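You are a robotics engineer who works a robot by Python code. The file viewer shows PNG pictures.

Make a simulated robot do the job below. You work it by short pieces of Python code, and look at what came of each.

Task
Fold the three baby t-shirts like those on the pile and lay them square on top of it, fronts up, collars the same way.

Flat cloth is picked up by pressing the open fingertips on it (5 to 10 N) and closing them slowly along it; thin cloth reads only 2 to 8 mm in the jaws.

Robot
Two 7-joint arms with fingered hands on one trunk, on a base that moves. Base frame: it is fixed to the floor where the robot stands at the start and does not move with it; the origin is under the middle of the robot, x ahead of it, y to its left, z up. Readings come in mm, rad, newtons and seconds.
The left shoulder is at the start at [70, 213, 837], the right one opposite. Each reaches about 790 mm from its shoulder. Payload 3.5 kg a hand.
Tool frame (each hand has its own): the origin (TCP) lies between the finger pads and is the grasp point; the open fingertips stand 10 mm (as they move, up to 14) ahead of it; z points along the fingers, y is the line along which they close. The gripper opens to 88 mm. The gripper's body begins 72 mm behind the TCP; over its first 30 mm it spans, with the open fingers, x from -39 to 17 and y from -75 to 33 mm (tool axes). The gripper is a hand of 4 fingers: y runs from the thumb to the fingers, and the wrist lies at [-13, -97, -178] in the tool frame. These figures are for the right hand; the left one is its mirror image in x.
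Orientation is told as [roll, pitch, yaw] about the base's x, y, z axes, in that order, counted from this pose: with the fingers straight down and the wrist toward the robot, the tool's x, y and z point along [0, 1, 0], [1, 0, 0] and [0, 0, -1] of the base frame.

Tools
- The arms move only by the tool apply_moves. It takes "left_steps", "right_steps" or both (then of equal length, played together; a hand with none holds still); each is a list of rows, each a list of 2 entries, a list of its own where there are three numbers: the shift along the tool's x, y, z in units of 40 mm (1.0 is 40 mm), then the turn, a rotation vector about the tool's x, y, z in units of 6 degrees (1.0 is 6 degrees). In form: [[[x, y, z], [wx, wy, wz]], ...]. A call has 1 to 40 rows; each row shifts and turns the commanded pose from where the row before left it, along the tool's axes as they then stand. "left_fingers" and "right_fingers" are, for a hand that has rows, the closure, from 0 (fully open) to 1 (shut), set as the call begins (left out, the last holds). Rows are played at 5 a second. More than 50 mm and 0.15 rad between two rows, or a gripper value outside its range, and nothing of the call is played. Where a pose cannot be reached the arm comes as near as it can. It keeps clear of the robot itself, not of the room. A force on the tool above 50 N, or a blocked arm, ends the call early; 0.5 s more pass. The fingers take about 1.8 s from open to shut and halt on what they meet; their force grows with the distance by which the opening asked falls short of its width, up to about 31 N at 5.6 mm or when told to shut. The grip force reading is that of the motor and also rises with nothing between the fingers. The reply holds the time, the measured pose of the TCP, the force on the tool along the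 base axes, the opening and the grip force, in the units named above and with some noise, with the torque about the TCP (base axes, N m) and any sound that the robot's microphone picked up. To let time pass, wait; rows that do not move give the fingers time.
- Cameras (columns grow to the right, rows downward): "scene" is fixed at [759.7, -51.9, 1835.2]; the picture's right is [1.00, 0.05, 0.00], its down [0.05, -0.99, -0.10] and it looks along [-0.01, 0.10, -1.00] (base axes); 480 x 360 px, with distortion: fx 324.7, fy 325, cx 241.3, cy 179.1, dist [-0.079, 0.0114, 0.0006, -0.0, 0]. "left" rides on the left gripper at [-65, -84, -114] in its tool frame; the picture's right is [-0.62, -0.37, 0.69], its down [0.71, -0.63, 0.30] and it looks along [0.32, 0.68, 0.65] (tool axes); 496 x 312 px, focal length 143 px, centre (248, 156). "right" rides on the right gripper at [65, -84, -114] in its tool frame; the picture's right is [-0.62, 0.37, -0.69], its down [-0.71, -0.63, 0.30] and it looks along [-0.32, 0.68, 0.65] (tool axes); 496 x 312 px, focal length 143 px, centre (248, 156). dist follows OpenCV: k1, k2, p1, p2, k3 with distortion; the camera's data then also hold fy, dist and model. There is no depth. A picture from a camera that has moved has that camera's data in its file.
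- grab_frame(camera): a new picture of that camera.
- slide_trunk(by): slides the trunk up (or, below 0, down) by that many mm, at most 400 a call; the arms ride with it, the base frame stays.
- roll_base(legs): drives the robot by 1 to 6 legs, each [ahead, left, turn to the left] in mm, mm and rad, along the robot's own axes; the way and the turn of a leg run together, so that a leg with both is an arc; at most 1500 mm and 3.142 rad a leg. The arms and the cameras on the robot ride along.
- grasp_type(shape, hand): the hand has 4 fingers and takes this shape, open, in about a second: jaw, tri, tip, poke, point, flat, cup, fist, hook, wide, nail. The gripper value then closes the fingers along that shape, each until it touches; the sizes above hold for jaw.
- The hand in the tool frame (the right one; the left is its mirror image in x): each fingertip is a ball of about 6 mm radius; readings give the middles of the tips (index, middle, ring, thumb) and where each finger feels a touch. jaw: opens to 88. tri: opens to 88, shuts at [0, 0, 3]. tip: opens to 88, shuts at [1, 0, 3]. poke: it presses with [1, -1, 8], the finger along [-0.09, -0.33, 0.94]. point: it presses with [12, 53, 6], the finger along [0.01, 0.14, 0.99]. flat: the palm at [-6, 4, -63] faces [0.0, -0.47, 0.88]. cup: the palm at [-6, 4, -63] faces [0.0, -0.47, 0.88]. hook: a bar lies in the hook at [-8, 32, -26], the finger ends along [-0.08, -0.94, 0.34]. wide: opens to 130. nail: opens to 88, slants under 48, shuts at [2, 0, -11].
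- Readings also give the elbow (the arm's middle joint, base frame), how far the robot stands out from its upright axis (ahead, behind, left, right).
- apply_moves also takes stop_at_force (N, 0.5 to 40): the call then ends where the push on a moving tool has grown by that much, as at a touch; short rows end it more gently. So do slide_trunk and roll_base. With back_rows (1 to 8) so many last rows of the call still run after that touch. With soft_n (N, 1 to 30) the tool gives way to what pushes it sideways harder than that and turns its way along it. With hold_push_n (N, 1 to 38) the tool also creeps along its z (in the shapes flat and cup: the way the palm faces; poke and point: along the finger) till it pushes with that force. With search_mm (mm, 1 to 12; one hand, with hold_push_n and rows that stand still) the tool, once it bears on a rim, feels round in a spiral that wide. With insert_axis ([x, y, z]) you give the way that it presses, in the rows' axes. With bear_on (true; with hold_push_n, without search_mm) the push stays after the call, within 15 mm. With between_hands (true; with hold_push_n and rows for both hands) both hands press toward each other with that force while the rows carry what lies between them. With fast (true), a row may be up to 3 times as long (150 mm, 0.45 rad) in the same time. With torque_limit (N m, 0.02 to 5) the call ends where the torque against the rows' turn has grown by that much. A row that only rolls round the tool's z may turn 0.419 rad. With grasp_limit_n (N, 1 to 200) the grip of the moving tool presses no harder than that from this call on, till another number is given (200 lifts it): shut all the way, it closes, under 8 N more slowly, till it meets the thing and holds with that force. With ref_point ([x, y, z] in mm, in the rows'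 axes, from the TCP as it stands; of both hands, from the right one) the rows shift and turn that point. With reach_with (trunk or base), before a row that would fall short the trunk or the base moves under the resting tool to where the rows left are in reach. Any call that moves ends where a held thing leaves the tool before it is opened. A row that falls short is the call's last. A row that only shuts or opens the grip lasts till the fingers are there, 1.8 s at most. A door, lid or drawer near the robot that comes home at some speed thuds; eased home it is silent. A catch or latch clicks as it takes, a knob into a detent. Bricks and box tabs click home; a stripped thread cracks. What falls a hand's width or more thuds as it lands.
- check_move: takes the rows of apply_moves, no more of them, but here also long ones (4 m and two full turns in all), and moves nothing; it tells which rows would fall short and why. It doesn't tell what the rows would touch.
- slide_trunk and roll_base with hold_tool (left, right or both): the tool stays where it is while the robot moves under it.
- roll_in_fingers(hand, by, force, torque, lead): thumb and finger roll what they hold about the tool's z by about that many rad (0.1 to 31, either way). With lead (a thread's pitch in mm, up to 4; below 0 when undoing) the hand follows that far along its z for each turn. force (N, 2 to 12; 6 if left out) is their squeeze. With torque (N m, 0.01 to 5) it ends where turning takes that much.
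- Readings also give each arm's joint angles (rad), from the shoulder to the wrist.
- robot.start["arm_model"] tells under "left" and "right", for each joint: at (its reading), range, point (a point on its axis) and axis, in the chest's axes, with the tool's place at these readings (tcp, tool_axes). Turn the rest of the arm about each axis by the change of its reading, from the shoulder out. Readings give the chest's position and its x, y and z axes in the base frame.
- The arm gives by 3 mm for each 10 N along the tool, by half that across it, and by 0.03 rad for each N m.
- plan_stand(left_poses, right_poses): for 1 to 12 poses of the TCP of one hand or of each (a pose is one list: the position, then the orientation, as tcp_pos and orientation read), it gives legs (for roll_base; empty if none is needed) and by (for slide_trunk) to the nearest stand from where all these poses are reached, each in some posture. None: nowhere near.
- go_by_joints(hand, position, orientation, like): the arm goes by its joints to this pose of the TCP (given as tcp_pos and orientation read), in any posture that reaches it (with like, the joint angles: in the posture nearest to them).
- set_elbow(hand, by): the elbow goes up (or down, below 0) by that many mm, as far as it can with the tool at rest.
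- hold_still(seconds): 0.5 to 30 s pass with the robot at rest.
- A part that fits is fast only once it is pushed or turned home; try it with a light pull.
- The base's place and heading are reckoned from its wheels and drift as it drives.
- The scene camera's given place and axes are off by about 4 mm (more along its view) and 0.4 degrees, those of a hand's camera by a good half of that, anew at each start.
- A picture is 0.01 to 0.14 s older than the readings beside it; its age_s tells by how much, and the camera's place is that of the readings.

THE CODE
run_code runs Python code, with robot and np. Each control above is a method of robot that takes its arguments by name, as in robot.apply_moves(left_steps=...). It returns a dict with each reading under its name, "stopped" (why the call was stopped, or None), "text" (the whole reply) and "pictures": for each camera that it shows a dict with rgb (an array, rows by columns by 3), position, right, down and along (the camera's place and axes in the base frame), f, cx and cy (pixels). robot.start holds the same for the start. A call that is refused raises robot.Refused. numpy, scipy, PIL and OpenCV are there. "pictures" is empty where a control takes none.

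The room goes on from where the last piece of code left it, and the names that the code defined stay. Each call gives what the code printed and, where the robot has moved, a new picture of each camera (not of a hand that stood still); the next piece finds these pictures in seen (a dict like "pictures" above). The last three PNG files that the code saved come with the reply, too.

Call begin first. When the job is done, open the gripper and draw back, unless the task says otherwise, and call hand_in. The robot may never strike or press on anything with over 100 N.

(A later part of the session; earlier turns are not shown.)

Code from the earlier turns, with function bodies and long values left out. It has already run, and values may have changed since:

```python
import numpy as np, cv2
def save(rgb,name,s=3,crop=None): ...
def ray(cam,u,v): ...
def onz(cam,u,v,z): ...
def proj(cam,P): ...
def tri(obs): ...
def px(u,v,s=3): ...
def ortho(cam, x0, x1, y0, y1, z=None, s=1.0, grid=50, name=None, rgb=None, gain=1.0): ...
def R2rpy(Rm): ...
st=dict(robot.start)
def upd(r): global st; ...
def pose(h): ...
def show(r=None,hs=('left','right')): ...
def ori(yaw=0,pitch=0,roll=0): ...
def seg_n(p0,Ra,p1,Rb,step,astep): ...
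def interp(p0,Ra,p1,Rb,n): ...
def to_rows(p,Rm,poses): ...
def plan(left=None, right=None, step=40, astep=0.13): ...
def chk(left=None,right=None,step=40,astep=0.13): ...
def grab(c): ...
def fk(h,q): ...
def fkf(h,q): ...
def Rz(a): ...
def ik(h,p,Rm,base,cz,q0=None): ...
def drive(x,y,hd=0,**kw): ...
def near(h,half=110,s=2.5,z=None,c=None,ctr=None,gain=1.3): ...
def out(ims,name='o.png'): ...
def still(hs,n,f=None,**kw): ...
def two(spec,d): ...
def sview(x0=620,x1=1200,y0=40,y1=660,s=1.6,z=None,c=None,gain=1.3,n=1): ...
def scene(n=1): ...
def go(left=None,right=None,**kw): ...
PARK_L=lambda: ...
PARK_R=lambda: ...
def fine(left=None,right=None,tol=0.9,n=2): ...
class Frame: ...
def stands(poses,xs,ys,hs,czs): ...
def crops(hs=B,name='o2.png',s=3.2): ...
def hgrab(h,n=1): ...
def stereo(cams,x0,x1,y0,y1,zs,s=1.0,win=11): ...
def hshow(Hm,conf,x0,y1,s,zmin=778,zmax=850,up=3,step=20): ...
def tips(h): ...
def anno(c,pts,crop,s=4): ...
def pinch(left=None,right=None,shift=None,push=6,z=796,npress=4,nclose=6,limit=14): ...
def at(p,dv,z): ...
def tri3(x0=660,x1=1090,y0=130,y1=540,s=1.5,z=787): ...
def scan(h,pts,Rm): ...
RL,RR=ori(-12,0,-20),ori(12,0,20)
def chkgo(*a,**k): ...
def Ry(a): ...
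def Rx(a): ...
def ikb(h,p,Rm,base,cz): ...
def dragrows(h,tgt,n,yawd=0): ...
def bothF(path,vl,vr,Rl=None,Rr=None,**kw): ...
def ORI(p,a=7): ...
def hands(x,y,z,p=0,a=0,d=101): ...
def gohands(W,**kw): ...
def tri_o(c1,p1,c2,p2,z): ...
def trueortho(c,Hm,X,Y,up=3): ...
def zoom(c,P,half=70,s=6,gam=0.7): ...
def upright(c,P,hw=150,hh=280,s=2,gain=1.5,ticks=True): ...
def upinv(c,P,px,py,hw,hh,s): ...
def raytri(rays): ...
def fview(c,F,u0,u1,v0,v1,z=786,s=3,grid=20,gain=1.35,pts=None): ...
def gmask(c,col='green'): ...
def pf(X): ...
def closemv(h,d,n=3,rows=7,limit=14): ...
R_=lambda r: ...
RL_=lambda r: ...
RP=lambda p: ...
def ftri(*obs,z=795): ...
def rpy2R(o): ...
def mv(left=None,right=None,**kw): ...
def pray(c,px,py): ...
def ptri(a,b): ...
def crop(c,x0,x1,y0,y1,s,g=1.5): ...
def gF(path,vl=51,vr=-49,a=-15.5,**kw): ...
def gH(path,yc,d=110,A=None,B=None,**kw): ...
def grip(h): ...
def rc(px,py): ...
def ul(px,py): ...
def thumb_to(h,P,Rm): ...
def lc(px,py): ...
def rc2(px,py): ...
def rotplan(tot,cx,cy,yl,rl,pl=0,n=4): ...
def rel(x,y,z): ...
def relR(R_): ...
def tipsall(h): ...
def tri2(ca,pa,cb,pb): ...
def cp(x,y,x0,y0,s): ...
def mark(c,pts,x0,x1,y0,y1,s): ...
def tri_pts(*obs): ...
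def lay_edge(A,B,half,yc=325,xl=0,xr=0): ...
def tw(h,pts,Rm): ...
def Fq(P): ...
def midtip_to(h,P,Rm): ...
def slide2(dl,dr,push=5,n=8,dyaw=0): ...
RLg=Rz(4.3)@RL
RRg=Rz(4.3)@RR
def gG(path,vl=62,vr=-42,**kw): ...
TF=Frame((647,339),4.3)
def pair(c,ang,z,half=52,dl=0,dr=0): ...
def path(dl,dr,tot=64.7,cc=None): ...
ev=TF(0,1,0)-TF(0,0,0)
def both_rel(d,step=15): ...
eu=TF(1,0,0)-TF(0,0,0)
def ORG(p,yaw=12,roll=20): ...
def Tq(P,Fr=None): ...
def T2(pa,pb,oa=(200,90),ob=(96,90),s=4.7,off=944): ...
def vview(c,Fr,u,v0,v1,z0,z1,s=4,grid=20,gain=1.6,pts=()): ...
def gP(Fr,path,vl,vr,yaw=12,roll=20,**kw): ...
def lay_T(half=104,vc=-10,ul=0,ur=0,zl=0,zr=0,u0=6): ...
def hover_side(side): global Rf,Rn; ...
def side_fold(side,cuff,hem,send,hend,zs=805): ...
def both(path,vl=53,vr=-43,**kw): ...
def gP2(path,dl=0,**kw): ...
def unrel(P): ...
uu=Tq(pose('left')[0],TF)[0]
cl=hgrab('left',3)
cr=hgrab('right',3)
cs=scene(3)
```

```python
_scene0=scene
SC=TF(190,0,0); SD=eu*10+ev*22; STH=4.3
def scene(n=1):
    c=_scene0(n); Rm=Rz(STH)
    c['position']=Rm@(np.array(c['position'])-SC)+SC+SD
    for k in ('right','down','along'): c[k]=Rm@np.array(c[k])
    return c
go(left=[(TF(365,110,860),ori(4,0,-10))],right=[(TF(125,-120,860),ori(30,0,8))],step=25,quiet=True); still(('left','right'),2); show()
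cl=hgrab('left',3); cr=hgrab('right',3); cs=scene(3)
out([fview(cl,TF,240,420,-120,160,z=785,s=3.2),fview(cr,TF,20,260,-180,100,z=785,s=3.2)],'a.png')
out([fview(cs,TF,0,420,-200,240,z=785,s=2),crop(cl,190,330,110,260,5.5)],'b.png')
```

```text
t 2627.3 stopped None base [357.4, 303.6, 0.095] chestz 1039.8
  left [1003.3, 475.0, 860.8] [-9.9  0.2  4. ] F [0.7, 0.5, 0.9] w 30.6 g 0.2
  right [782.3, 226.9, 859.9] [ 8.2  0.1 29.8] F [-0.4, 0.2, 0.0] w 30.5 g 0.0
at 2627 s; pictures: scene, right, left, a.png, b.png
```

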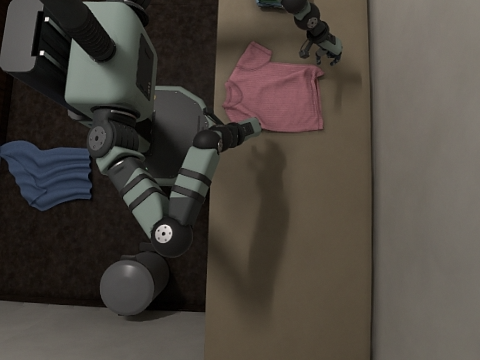

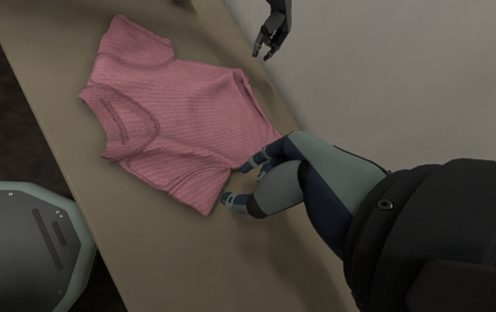

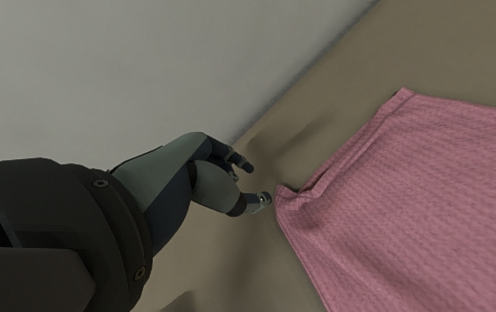

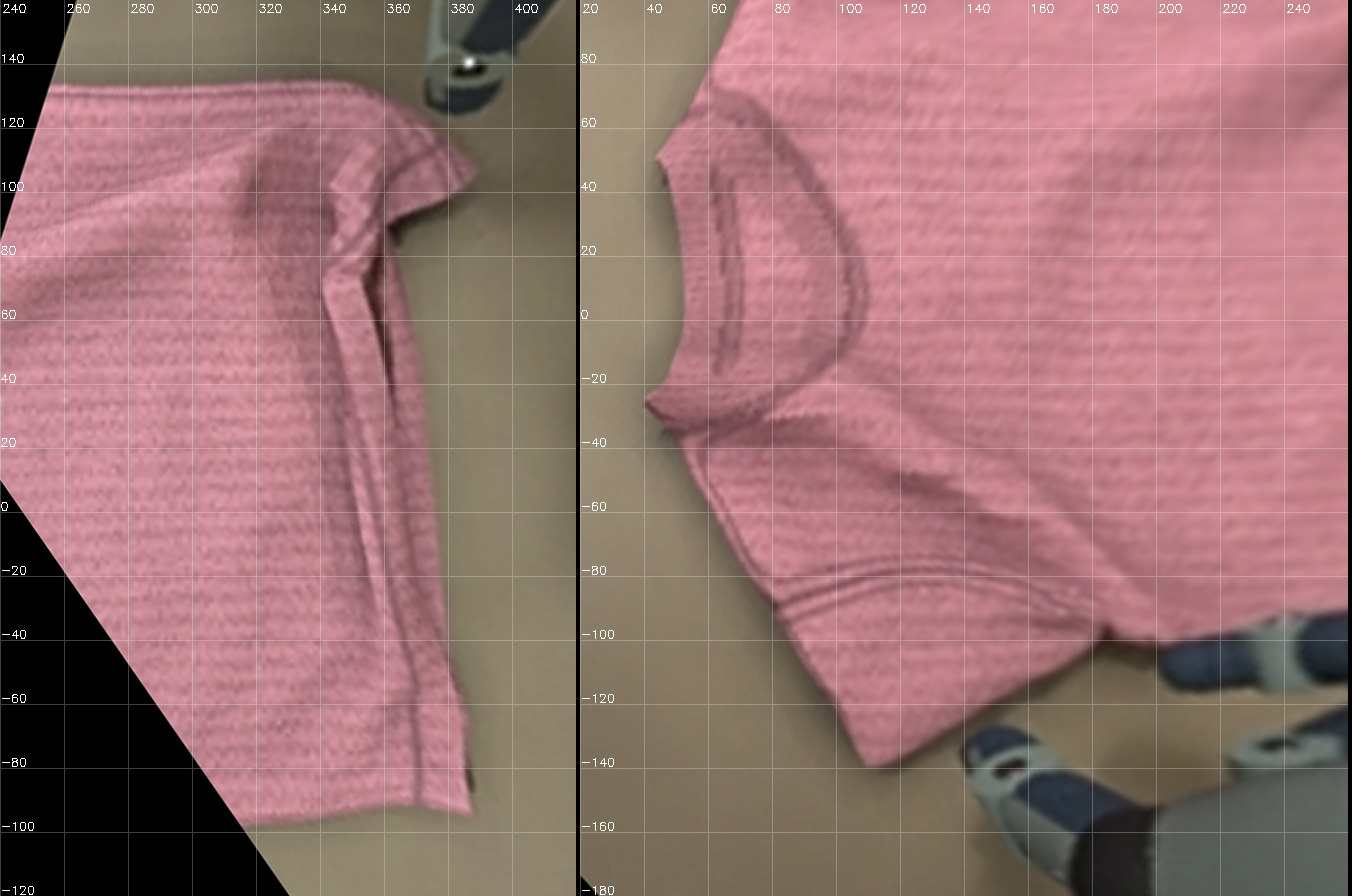

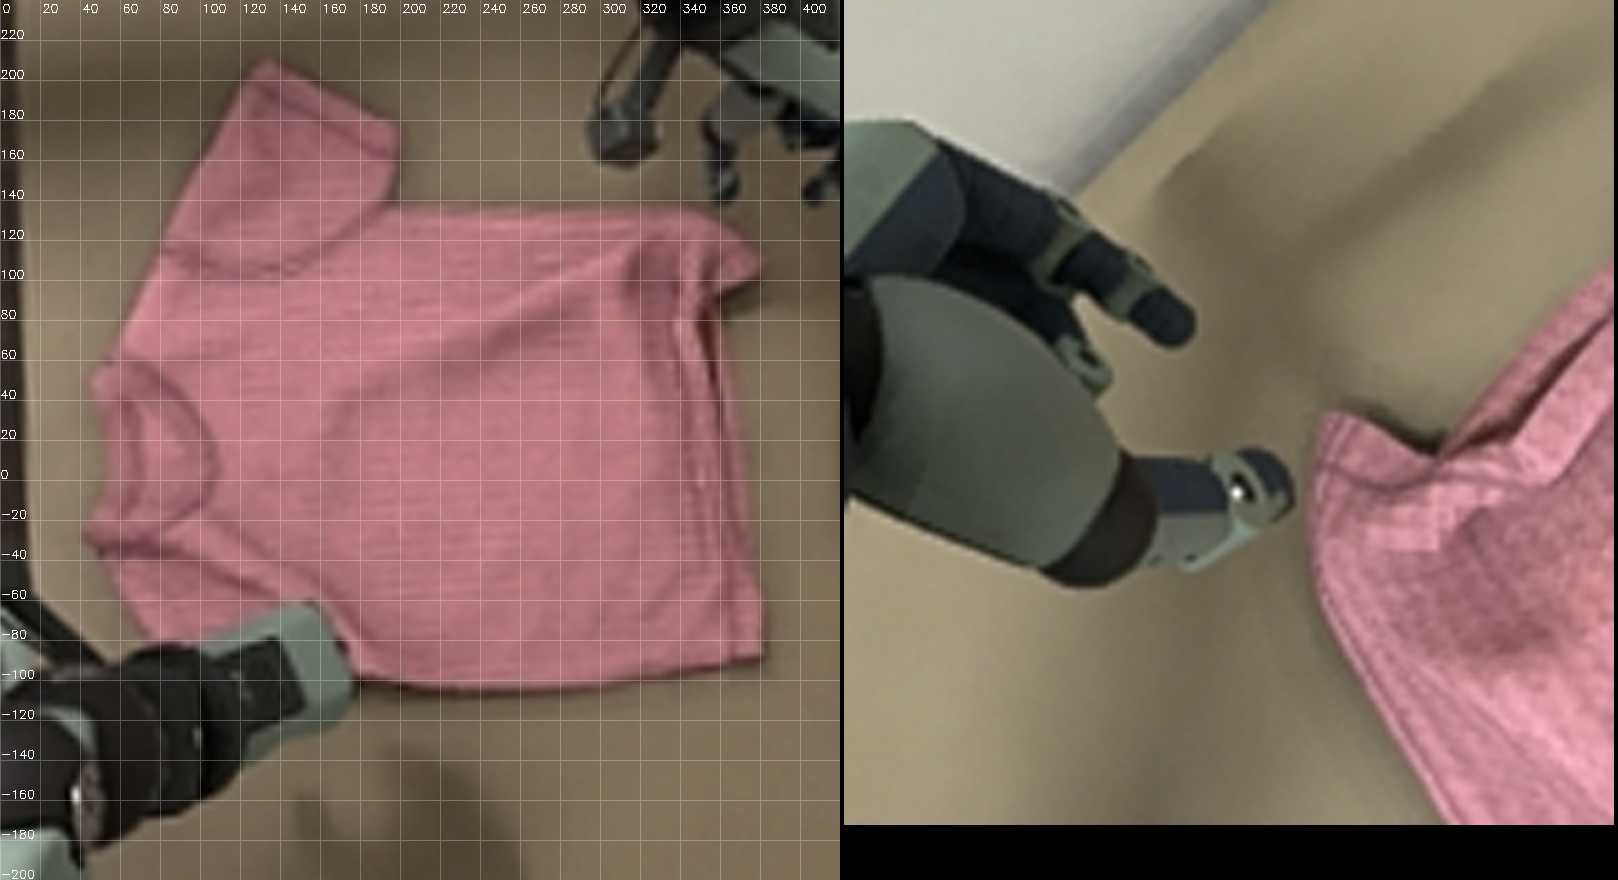

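```python
Rl=ori(-25,0,-8); Rr=ori(16,0,8)
go(left=[(TF(362,113,840),Rl)],right=[(TF(358,-78,850),Rr)],step=30,quiet=True,lf=0.77,rf=0.74)
pinch(left=(TF(362,113,0),Rl),right=(TF(360,-78,0),Rr),push=6.5,z=795,limit=12)
go(left=[(TF(366,118,808),ori(-15,0,-8)),(TF(378,131,808),ori(0,0,-8))],right=[(TF(363,-79,806),Rr),(TF(370,-80,806),Rr)],step=6,quiet=True); show(); print([st[h+'_fingertips'][::3] for h in ('left','right')])
cl=hgrab('left',2); cr=hgrab('right',2); cs=scene(2)
out([fview(cl,TF,240,420,-120,160,z=790,s=3),fview(cr,TF,240,420,-120,160,z=790,s=3),fview(cs,TF,0,420,-200,240,z=785,s=1.9)],'a.png')
```

```text
t 2633.1 stopped None base [357.4, 303.7, 0.095] chestz 1039.0
  left [999.5, 476.7, 792.6] [ -7.9  -0.2 -25. ] F [0.5, 0.8, 6.5] w 18.2 g 0.1
  right [1011.2, 288.3, 792.0] [ 7.8 -0.2 15.9] F [-1.1, -0.9, 5.8] w 21.6 g 0.1
t 2634.8 stopped None base [357.3, 303.6, 0.095] chestz 1038.9
  left [996.1, 476.2, 793.0] [ -7.9  -0.1 -25. ] F [-0.9, 0.3, 5.7] w 0.0 g 12.2
  right [1011.3, 288.8, 792.3] [ 7.9 -0.2 16.1] F [-1.0, -0.7, 8.7] w 0.1 g 10.6
[[[-1.2, 3.5, 5.0], [0.0, -7.0, 2.5]], [[2.2, 5.1, 4.5], [0.0, -8.8, 3.3]]]
!! off target right 6.5 time_s: 2636.7
left_tcp_pos: [1014.9, 498.8, 802.8]
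left_orientation: [-0.139, 0.005, 0.0]
left_contact_force: [0.2, -0.1, -0.5]
left_ft_torque: [0.02, -0.01, 0.01]
left_width: 0.0
left_grip_force: 12.5
left_shape: tip
left_fingertips: [[-2.1, 3.5, 4.1], [6.5, -2.0, -49.5], [20.9, -3.8, -55.0], [0.0
t 2636.7 stopped None base [357.4, 303.7, 0.095] chestz 1039.2
  left [1014.9, 498.8, 802.8] [-8.   0.3  0. ] F [0.2, -0.1, -0.5] w 0.0 g 12.5
  right [1021.5, 286.5, 799.5] [ 8.1  0.2 16.1] F [-0.4, 0.6, 0.0] w 0.1 g 11.9
[[[-2.1, 3.5, 4.1], [0.0, -7.0, 2.5]], [[0.8, 3.6, 3.9], [-0.3, -6.5, 3.5]]]
at 2637 s; pictures: scene, right, left, a.png
```

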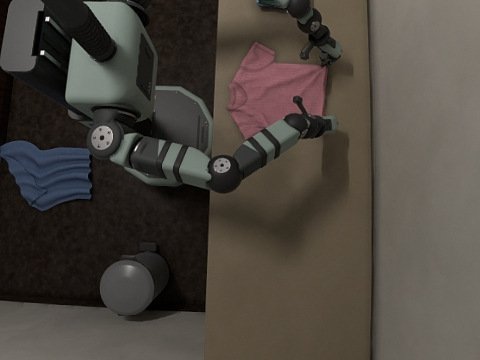

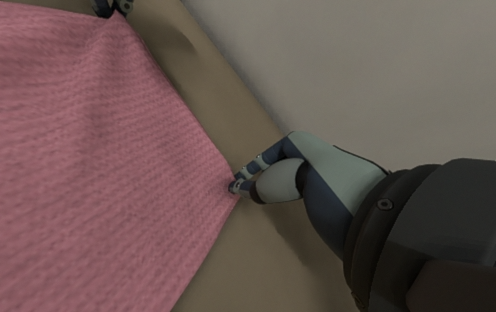

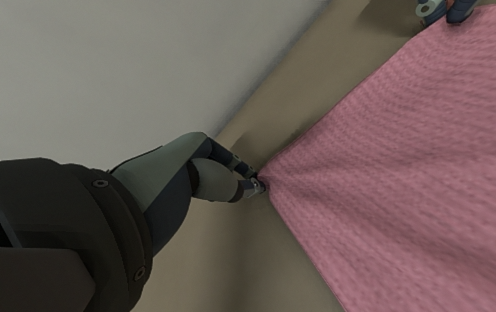

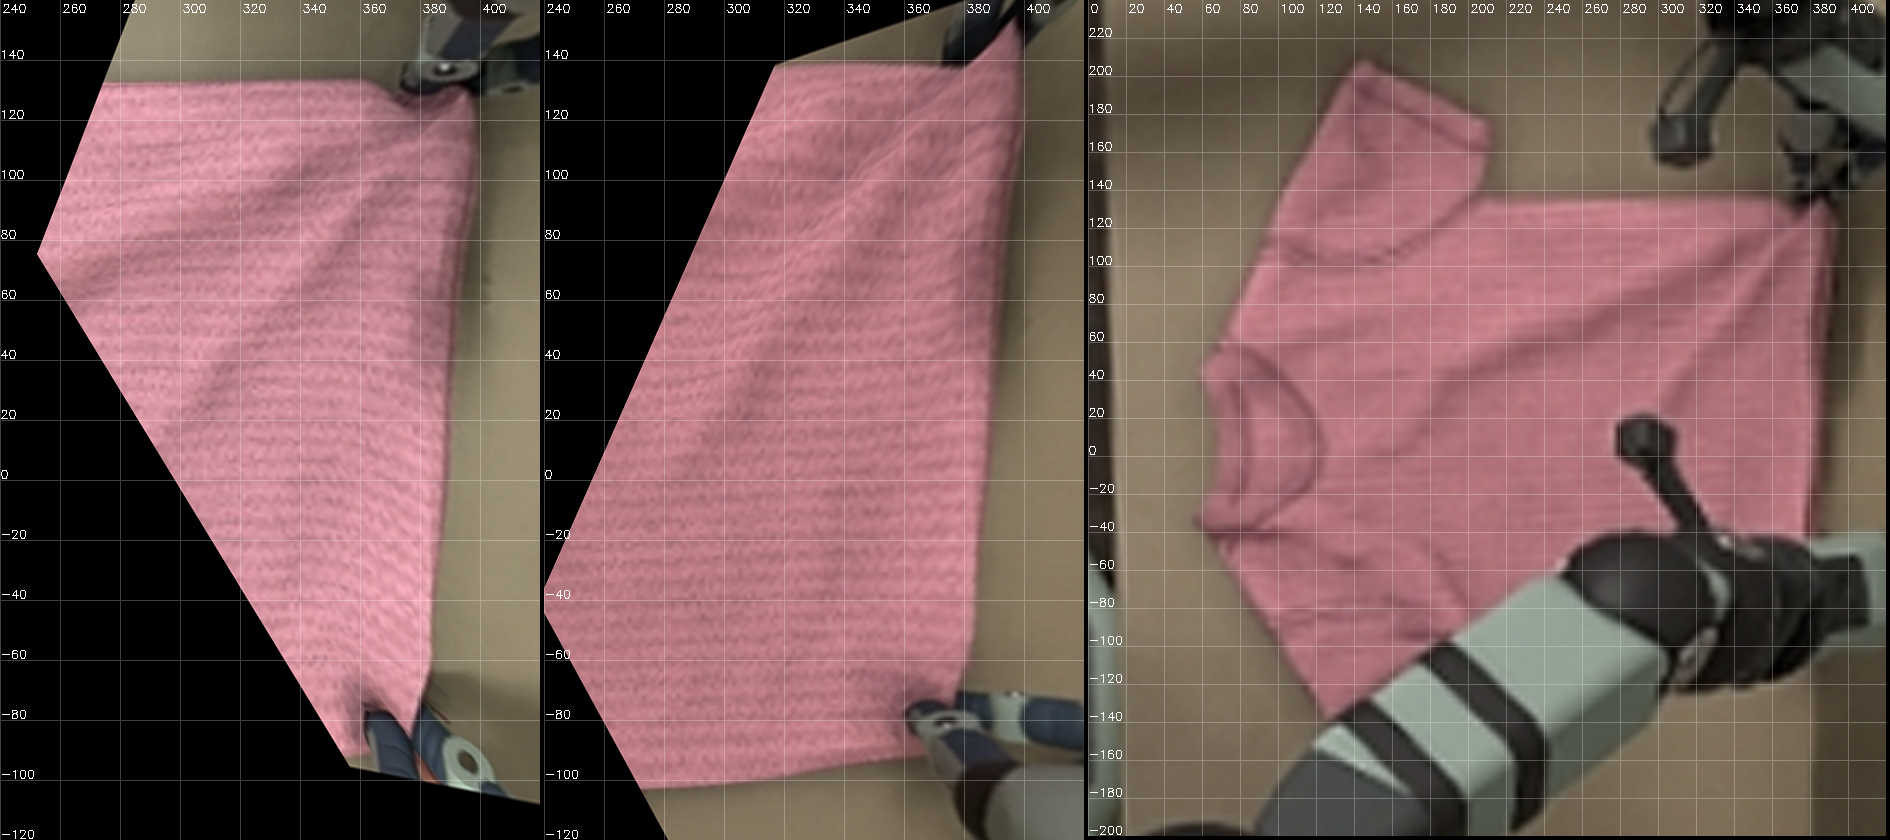

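```python
go(left=[(TF(377,131,800),ori(0,0,-8))],right=[(TF(378,-81,799),Rr)],step=4,quiet=True)
still(('left','right'),5,f=0.66); show()
def lift_free(left=None,right=None,step=14):
    for k in range(3):
        try:
            go(left=left,right=right,step=step,quiet=True); return
        except RuntimeError as e:
            print(str(e)[:60])
            if 'held thing' not in str(e): raise
pl,pr=pose('left'),pose('right')
lift_free(left=[(pl[0]+[0,0,35],pl[1])],right=[(pr[0]+[0,0,35],pr[1])])
go(left=[(TF(390,190,880),ori(0,0,-12))],right=[(TF(330,-220,890),ori(20,0,15))],step=25,quiet=True); show()
cl=hgrab('left',3); cr=hgrab('right',3); cs=scene(3)
out([fview(cl,TF,240,430,-120,160,z=785,s=3),fview(cr,TF,240,430,-120,160,z=785,s=3)],'a.png')
out([fview(cs,TF,0,430,-200,240,z=785,s=2.2)],'b.png')
```

```text
t 2639.6 stopped None base [357.4, 303.7, 0.095] chestz 1039.2
  left [1014.8, 499.2, 800.6] [-7.7 -0.1  0. ] F [-0.4, -0.1, 0.6] w 29.4 g 0.0
  right [1030.4, 287.4, 800.5] [ 8.1  0.2 16. ] F [-0.1, -0.2, 0.2] w 30.8 g 0.1
t 2642.6 stopped None base [357.4, 303.7, 0.095] chestz 1039.0
  left [1022.9, 558.3, 881.3] [-11.9   0.2   0.4] F [0.9, -0.3, -0.7] w 29.4 g 0.0
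  right [993.3, 142.5, 889.3] [15.  -0.3 19.5] F [1.0, -0.3, 0.2] w 30.7 g 0.1
at 2643 s; pictures: scene, right, left, a.png, b.png
```

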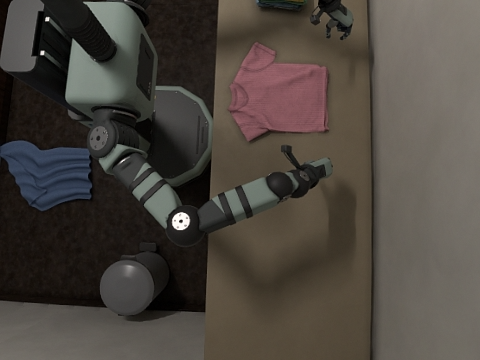

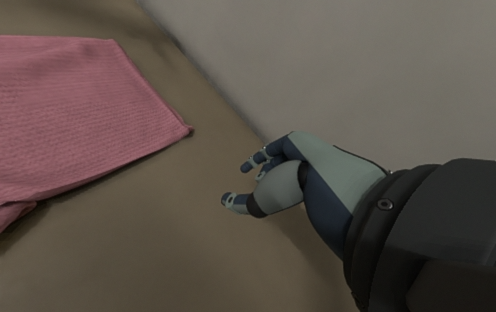

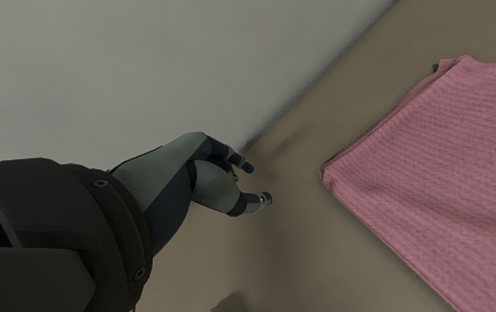

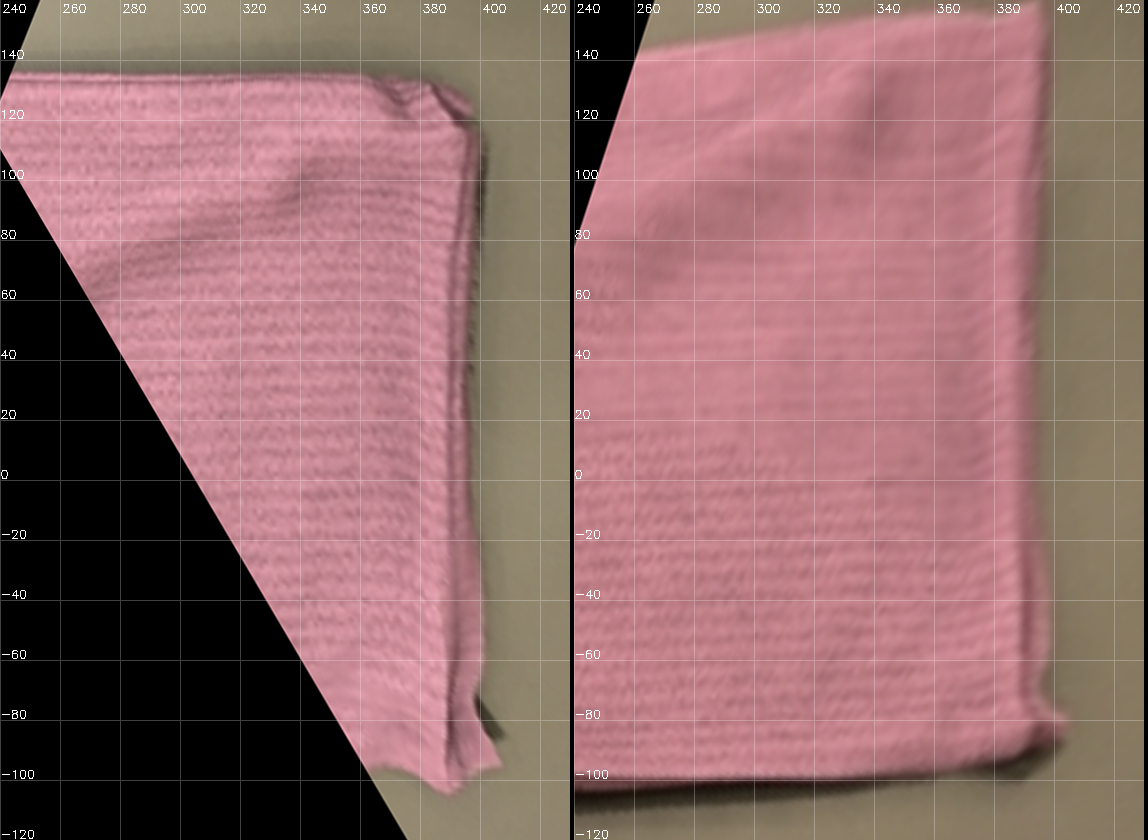

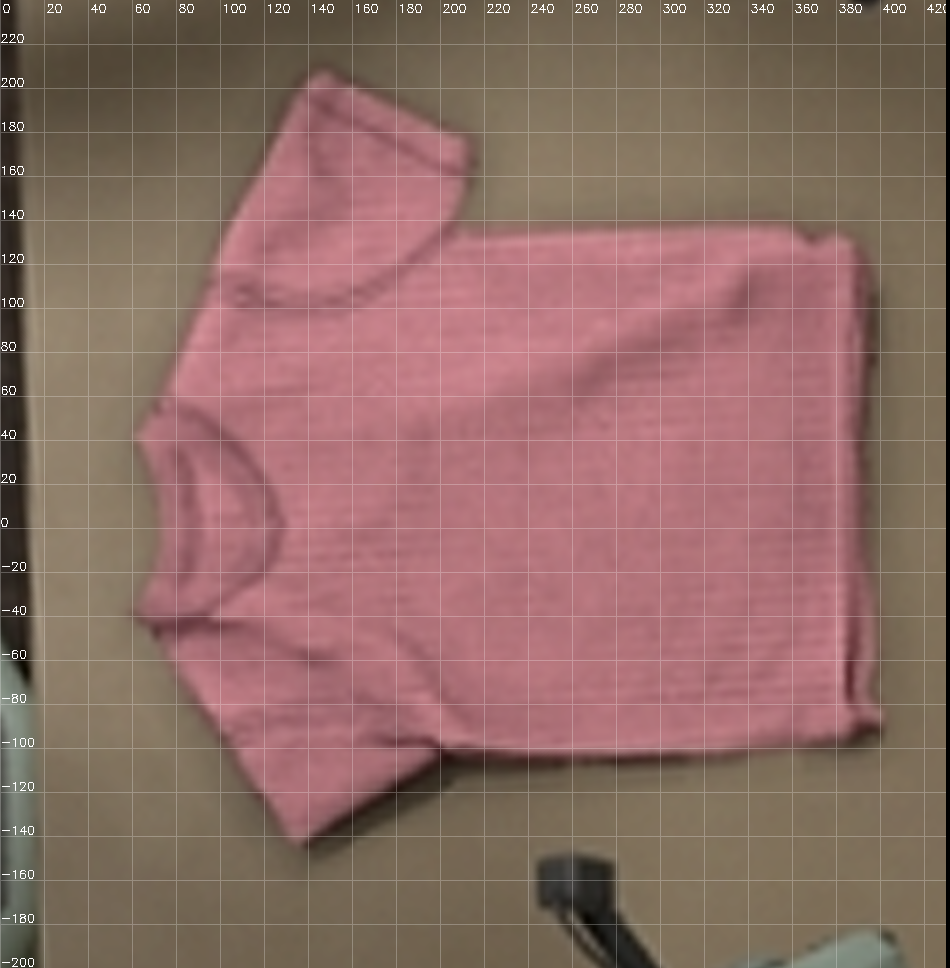

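```python
Rl=ori(-10,0,-8); Rr=ori(20,0,8)
go(left=[(TF(150,105,850),Rl)],right=[(TF(150,-108,850),Rr)],step=35,quiet=True,lf=0.95,rf=0.95); still(('left','right'),2)
go(left=[(TF(150,105,797),Rl)],right=[(TF(150,-108,799),Rr)],step=12,quiet=True)
still(('left','right'),4,hold_push_n=3); show()
slide2(ev*2,-eu*4-ev*18,push=3,n=6)
pl,pr=pose('left'),pose('right')
cl=hgrab('left',2)
lift_free(left=[(pl[0]+[0,0,8],pl[1])],right=[(pr[0]+[0,0,8],pr[1])],step=4); still(('left','right'),2,f=0.7)
lift_free(left=[(pl[0]+[0,0,40],pl[1])],right=[(pr[0]+[0,0,40],pr[1])])
go(left=[(TF(200,215,900),ori(-10,0,-15))],right=[(TF(170,-200,880),ori(20,0,15))],step=25,quiet=True); show()
cl=hgrab('left',3); cr=hgrab('right',3); cs=scene(3)
out([fview(cr,TF,30,280,-180,100,z=785,s=3),fview(cs,TF,0,430,-200,240,z=785,s=2.1)],'b.png')
```

```text
t 2647.7 stopped None base [357.4, 303.6, 0.095] chestz 1036.1
  left [790.4, 454.9, 792.6] [ -7.8   0.  -10. ] F [0.0, 0.6, 0.3] w 2.0 g 0.0
  right [804.0, 243.4, 795.5] [ 8.   0.1 20.3] F [0.1, -1.5, 1.4] w 5.2 g 0.1
t 2649.6 stopped None base [357.4, 303.6, 0.095] chestz 1036.1
  left [789.4, 456.0, 791.2] [ -8.   0. -10.] F [-0.4, -0.1, 3.3] w 6.0 g 1.9
  right [800.8, 226.1, 793.5] [ 8.   0.1 20.3] F [-0.3, 0.9, 3.4] w 5.2 g 0.0
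stopped in row 2 (left hand): the held thing left the tool; 
t 2659.7 stopped None base [357.4, 303.7, 0.095] chestz 1036.8
  left [830.7, 569.3, 900.4] [-15.3  -0.1 -10. ] F [0.3, 0.0, -0.3] w 25.3 g 0.0
  right [831.1, 152.5, 881.2] [14.8 -0.2 20.3] F [0.5, 0.1, 0.8] w 22.2 g 0.0
at 2660 s; pictures: scene, right, left, b.png
```

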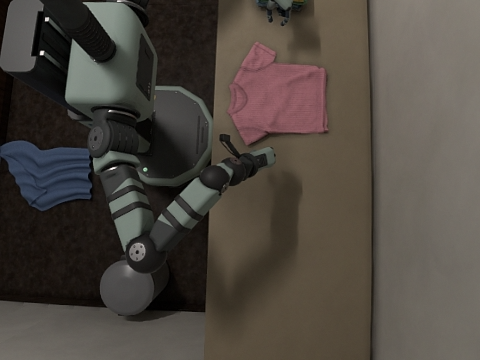

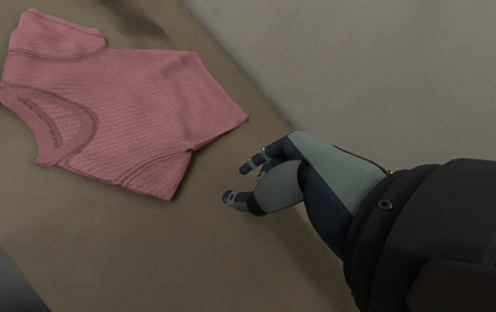

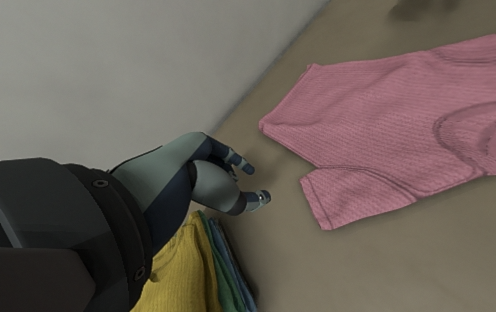

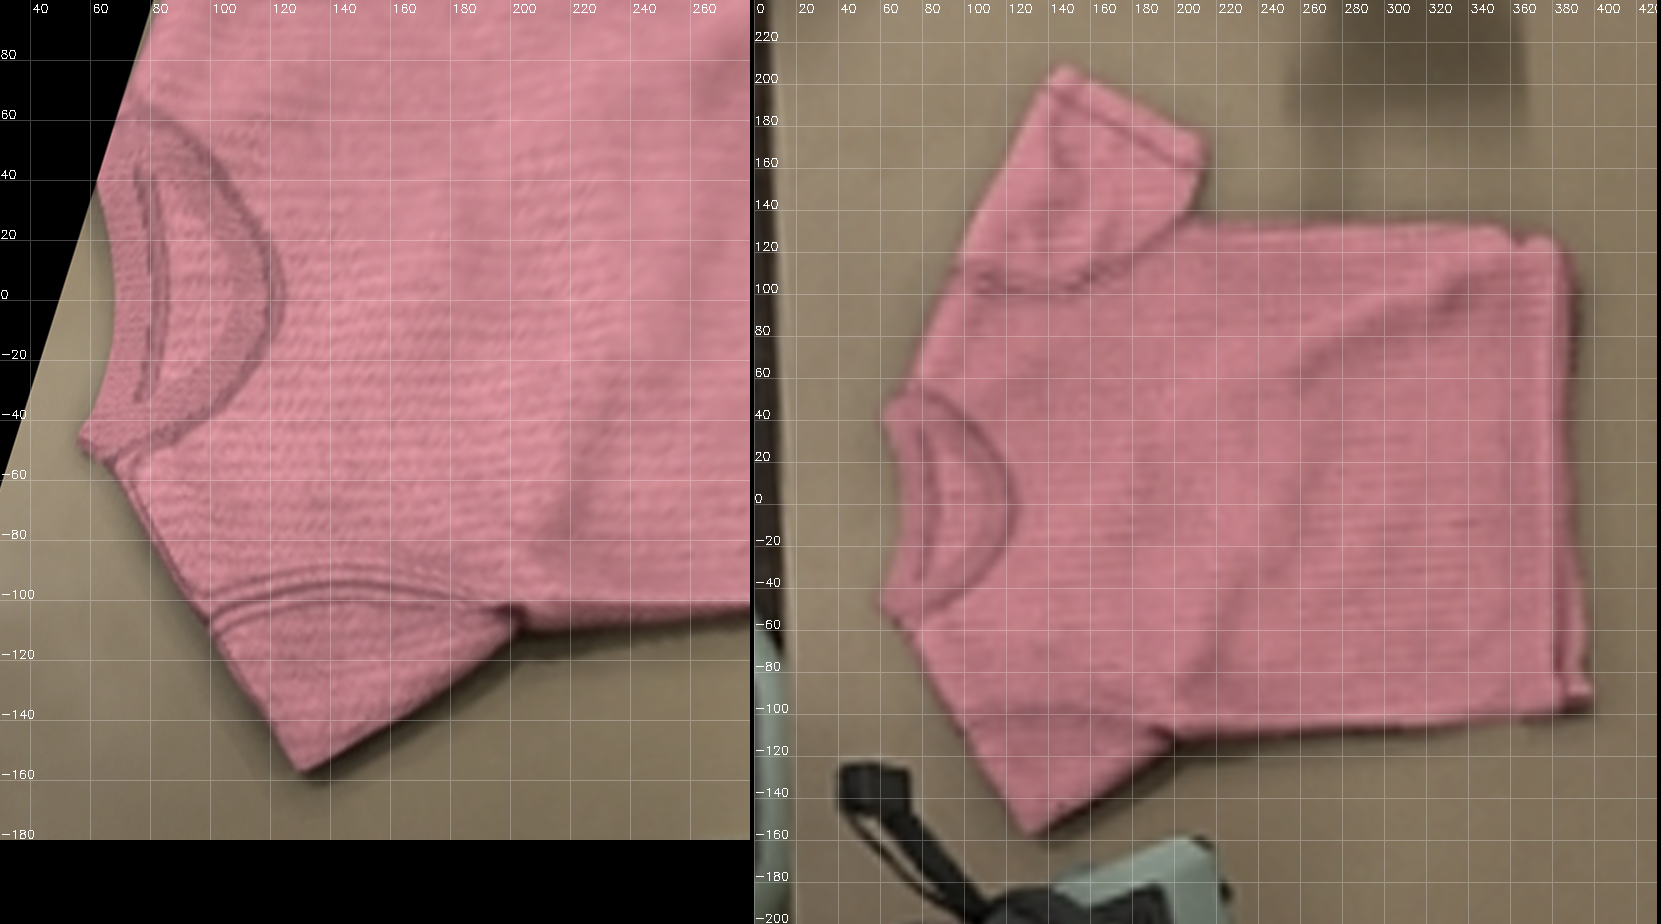

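```python
FA=6.9; o=TF(44,-1.5,0); F=Frame((o[0],o[1]),FA)
RLf=Rz(FA)@RL; RRf=Rz(FA)@RR
go(left=[(TF(190,215,930),ori(-10,0,-15))],right=[(TF(220,-150,930),ori(25,0,15))],step=30,quiet=True)
hover_side('left')
cs=scene(2); cr=hgrab('right',3)
out([fview(cs,F,-20,400,-200,240,z=785,s=1.9),crop(cr,110,300,100,260,5)],'b.png')
```

```text
base [399.2, 352.1, 0.292] None
t 2667.2 stopped None base [399.3, 352.1, 0.292] chestz 1032.7
  left [797.0, 528.6, 840.7] [ -5.8   0.2 -20.9] F [0.8, -0.2, -0.2] w 32.8 g 0.1
  right [1017.6, 484.0, 840.8] [-0.1 -0.1 94.8] F [0.6, 0.5, 0.2] w 21.5 g 0.0
at 2667 s; pictures: scene, right, left, a.png, b.png
```

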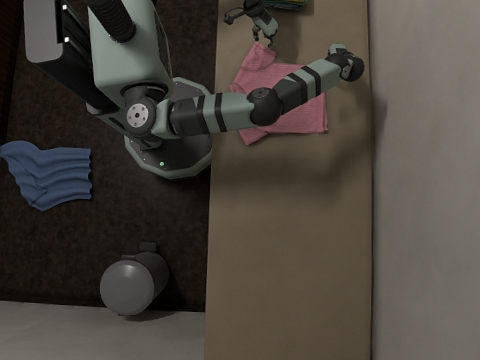

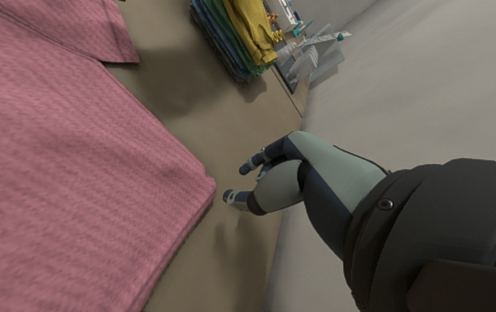

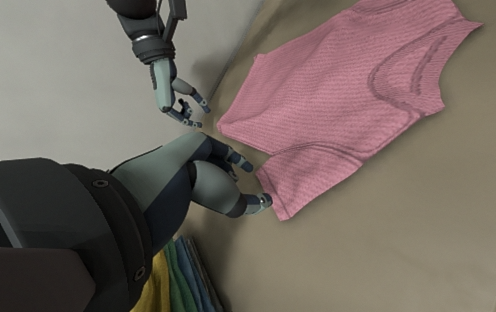

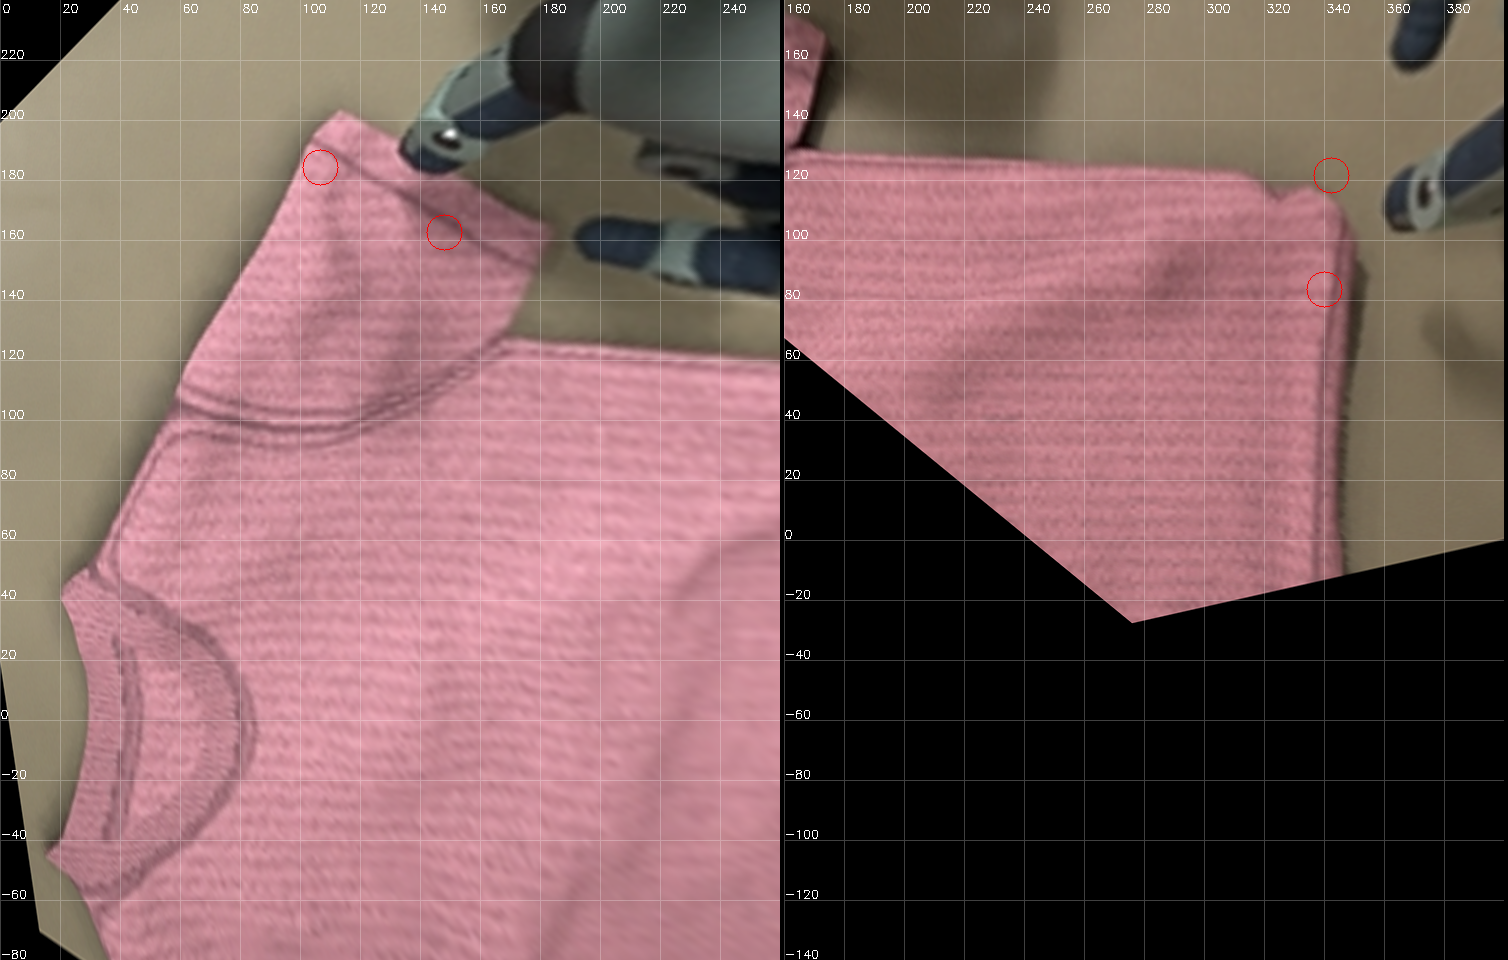

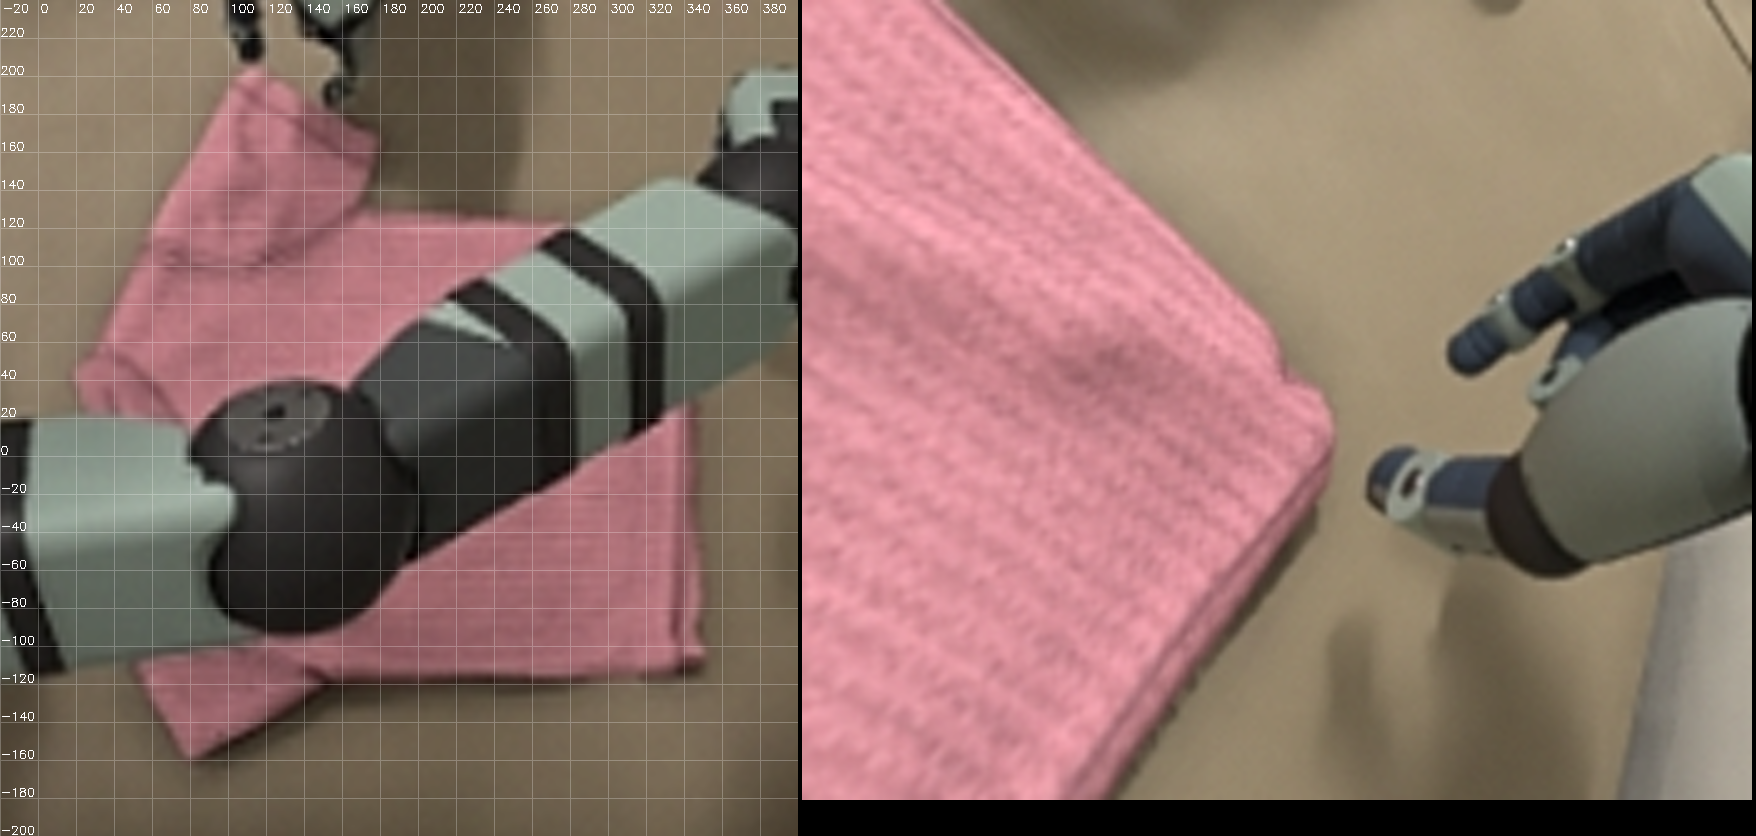

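```python
still(('right',),2,f=0.77)
side_fold('left',(128,173),(333,98),10,61)
```

```text
t 2670.5 stopped None base [399.3, 352.1, 0.292] chestz 1034.3
  left [797.7, 526.1, 790.9] [ -5.8   0.  -20.8] F [1.1, 1.2, 6.6] w 34.2 g 0.0
  right [1011.1, 479.3, 791.5] [-0.3  0.  94.9] F [-2.0, -0.1, 7.3] w 22.1 g 0.0
t 2672.2 stopped None base [399.3, 352.1, 0.292] chestz 1034.1
  left [798.0, 526.1, 789.9] [ -6.1  -0.1 -20.9] F [0.4, 0.5, 7.8] w 0.7 g 0.0
  right [1012.3, 478.9, 792.5] [-0.3  0.  94.9] F [1.5, 0.0, 5.4] w 0.2 g 12.2
[[[-1.0, 6.0, 3.3], [-0.9, -9.8, 2.7]], [[1.7, 4.1, 4.1], [-0.5, -8.8, 2.5]]]
!! off target right 6.0 time_s: 2677.8
left_tcp_pos: [814.3, 365.9, 806.0]
left_orientation: [-0.1, 0.003, -0.094]
left_contact_force: [0.2, -0.1, -0.1]
left_ft_torque: [0.01, 0.02, -0.04]
left_width: 0.1
left_grip_force: 12.0
left_shape: tip
left_fingertips: [[-2.7, 2.5, 3.7], [7.3, -2.5, -50.4], [21.8, -4.1, -56.2], [-0.
t 2677.8 stopped None base [399.3, 352.1, 0.292] chestz 1034.2
  left [814.3, 365.9, 806.0] [-5.7  0.2 -5.4] F [0.2, -0.1, -0.1] w 0.1 g 12.0
  right [1012.5, 440.1, 798.4] [ 0.3  0.  94.9] F [-0.1, 0.8, -1.2] w 0.2 g 11.8
[[[-2.7, 2.5, 3.7], [-0.2, -8.7, 2.4]], [[1.7, 4.1, 4.1], [-0.5, -8.8, 2.5]]]
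at 2678 s; pictures: scene, right, left, a.png, b.png
```

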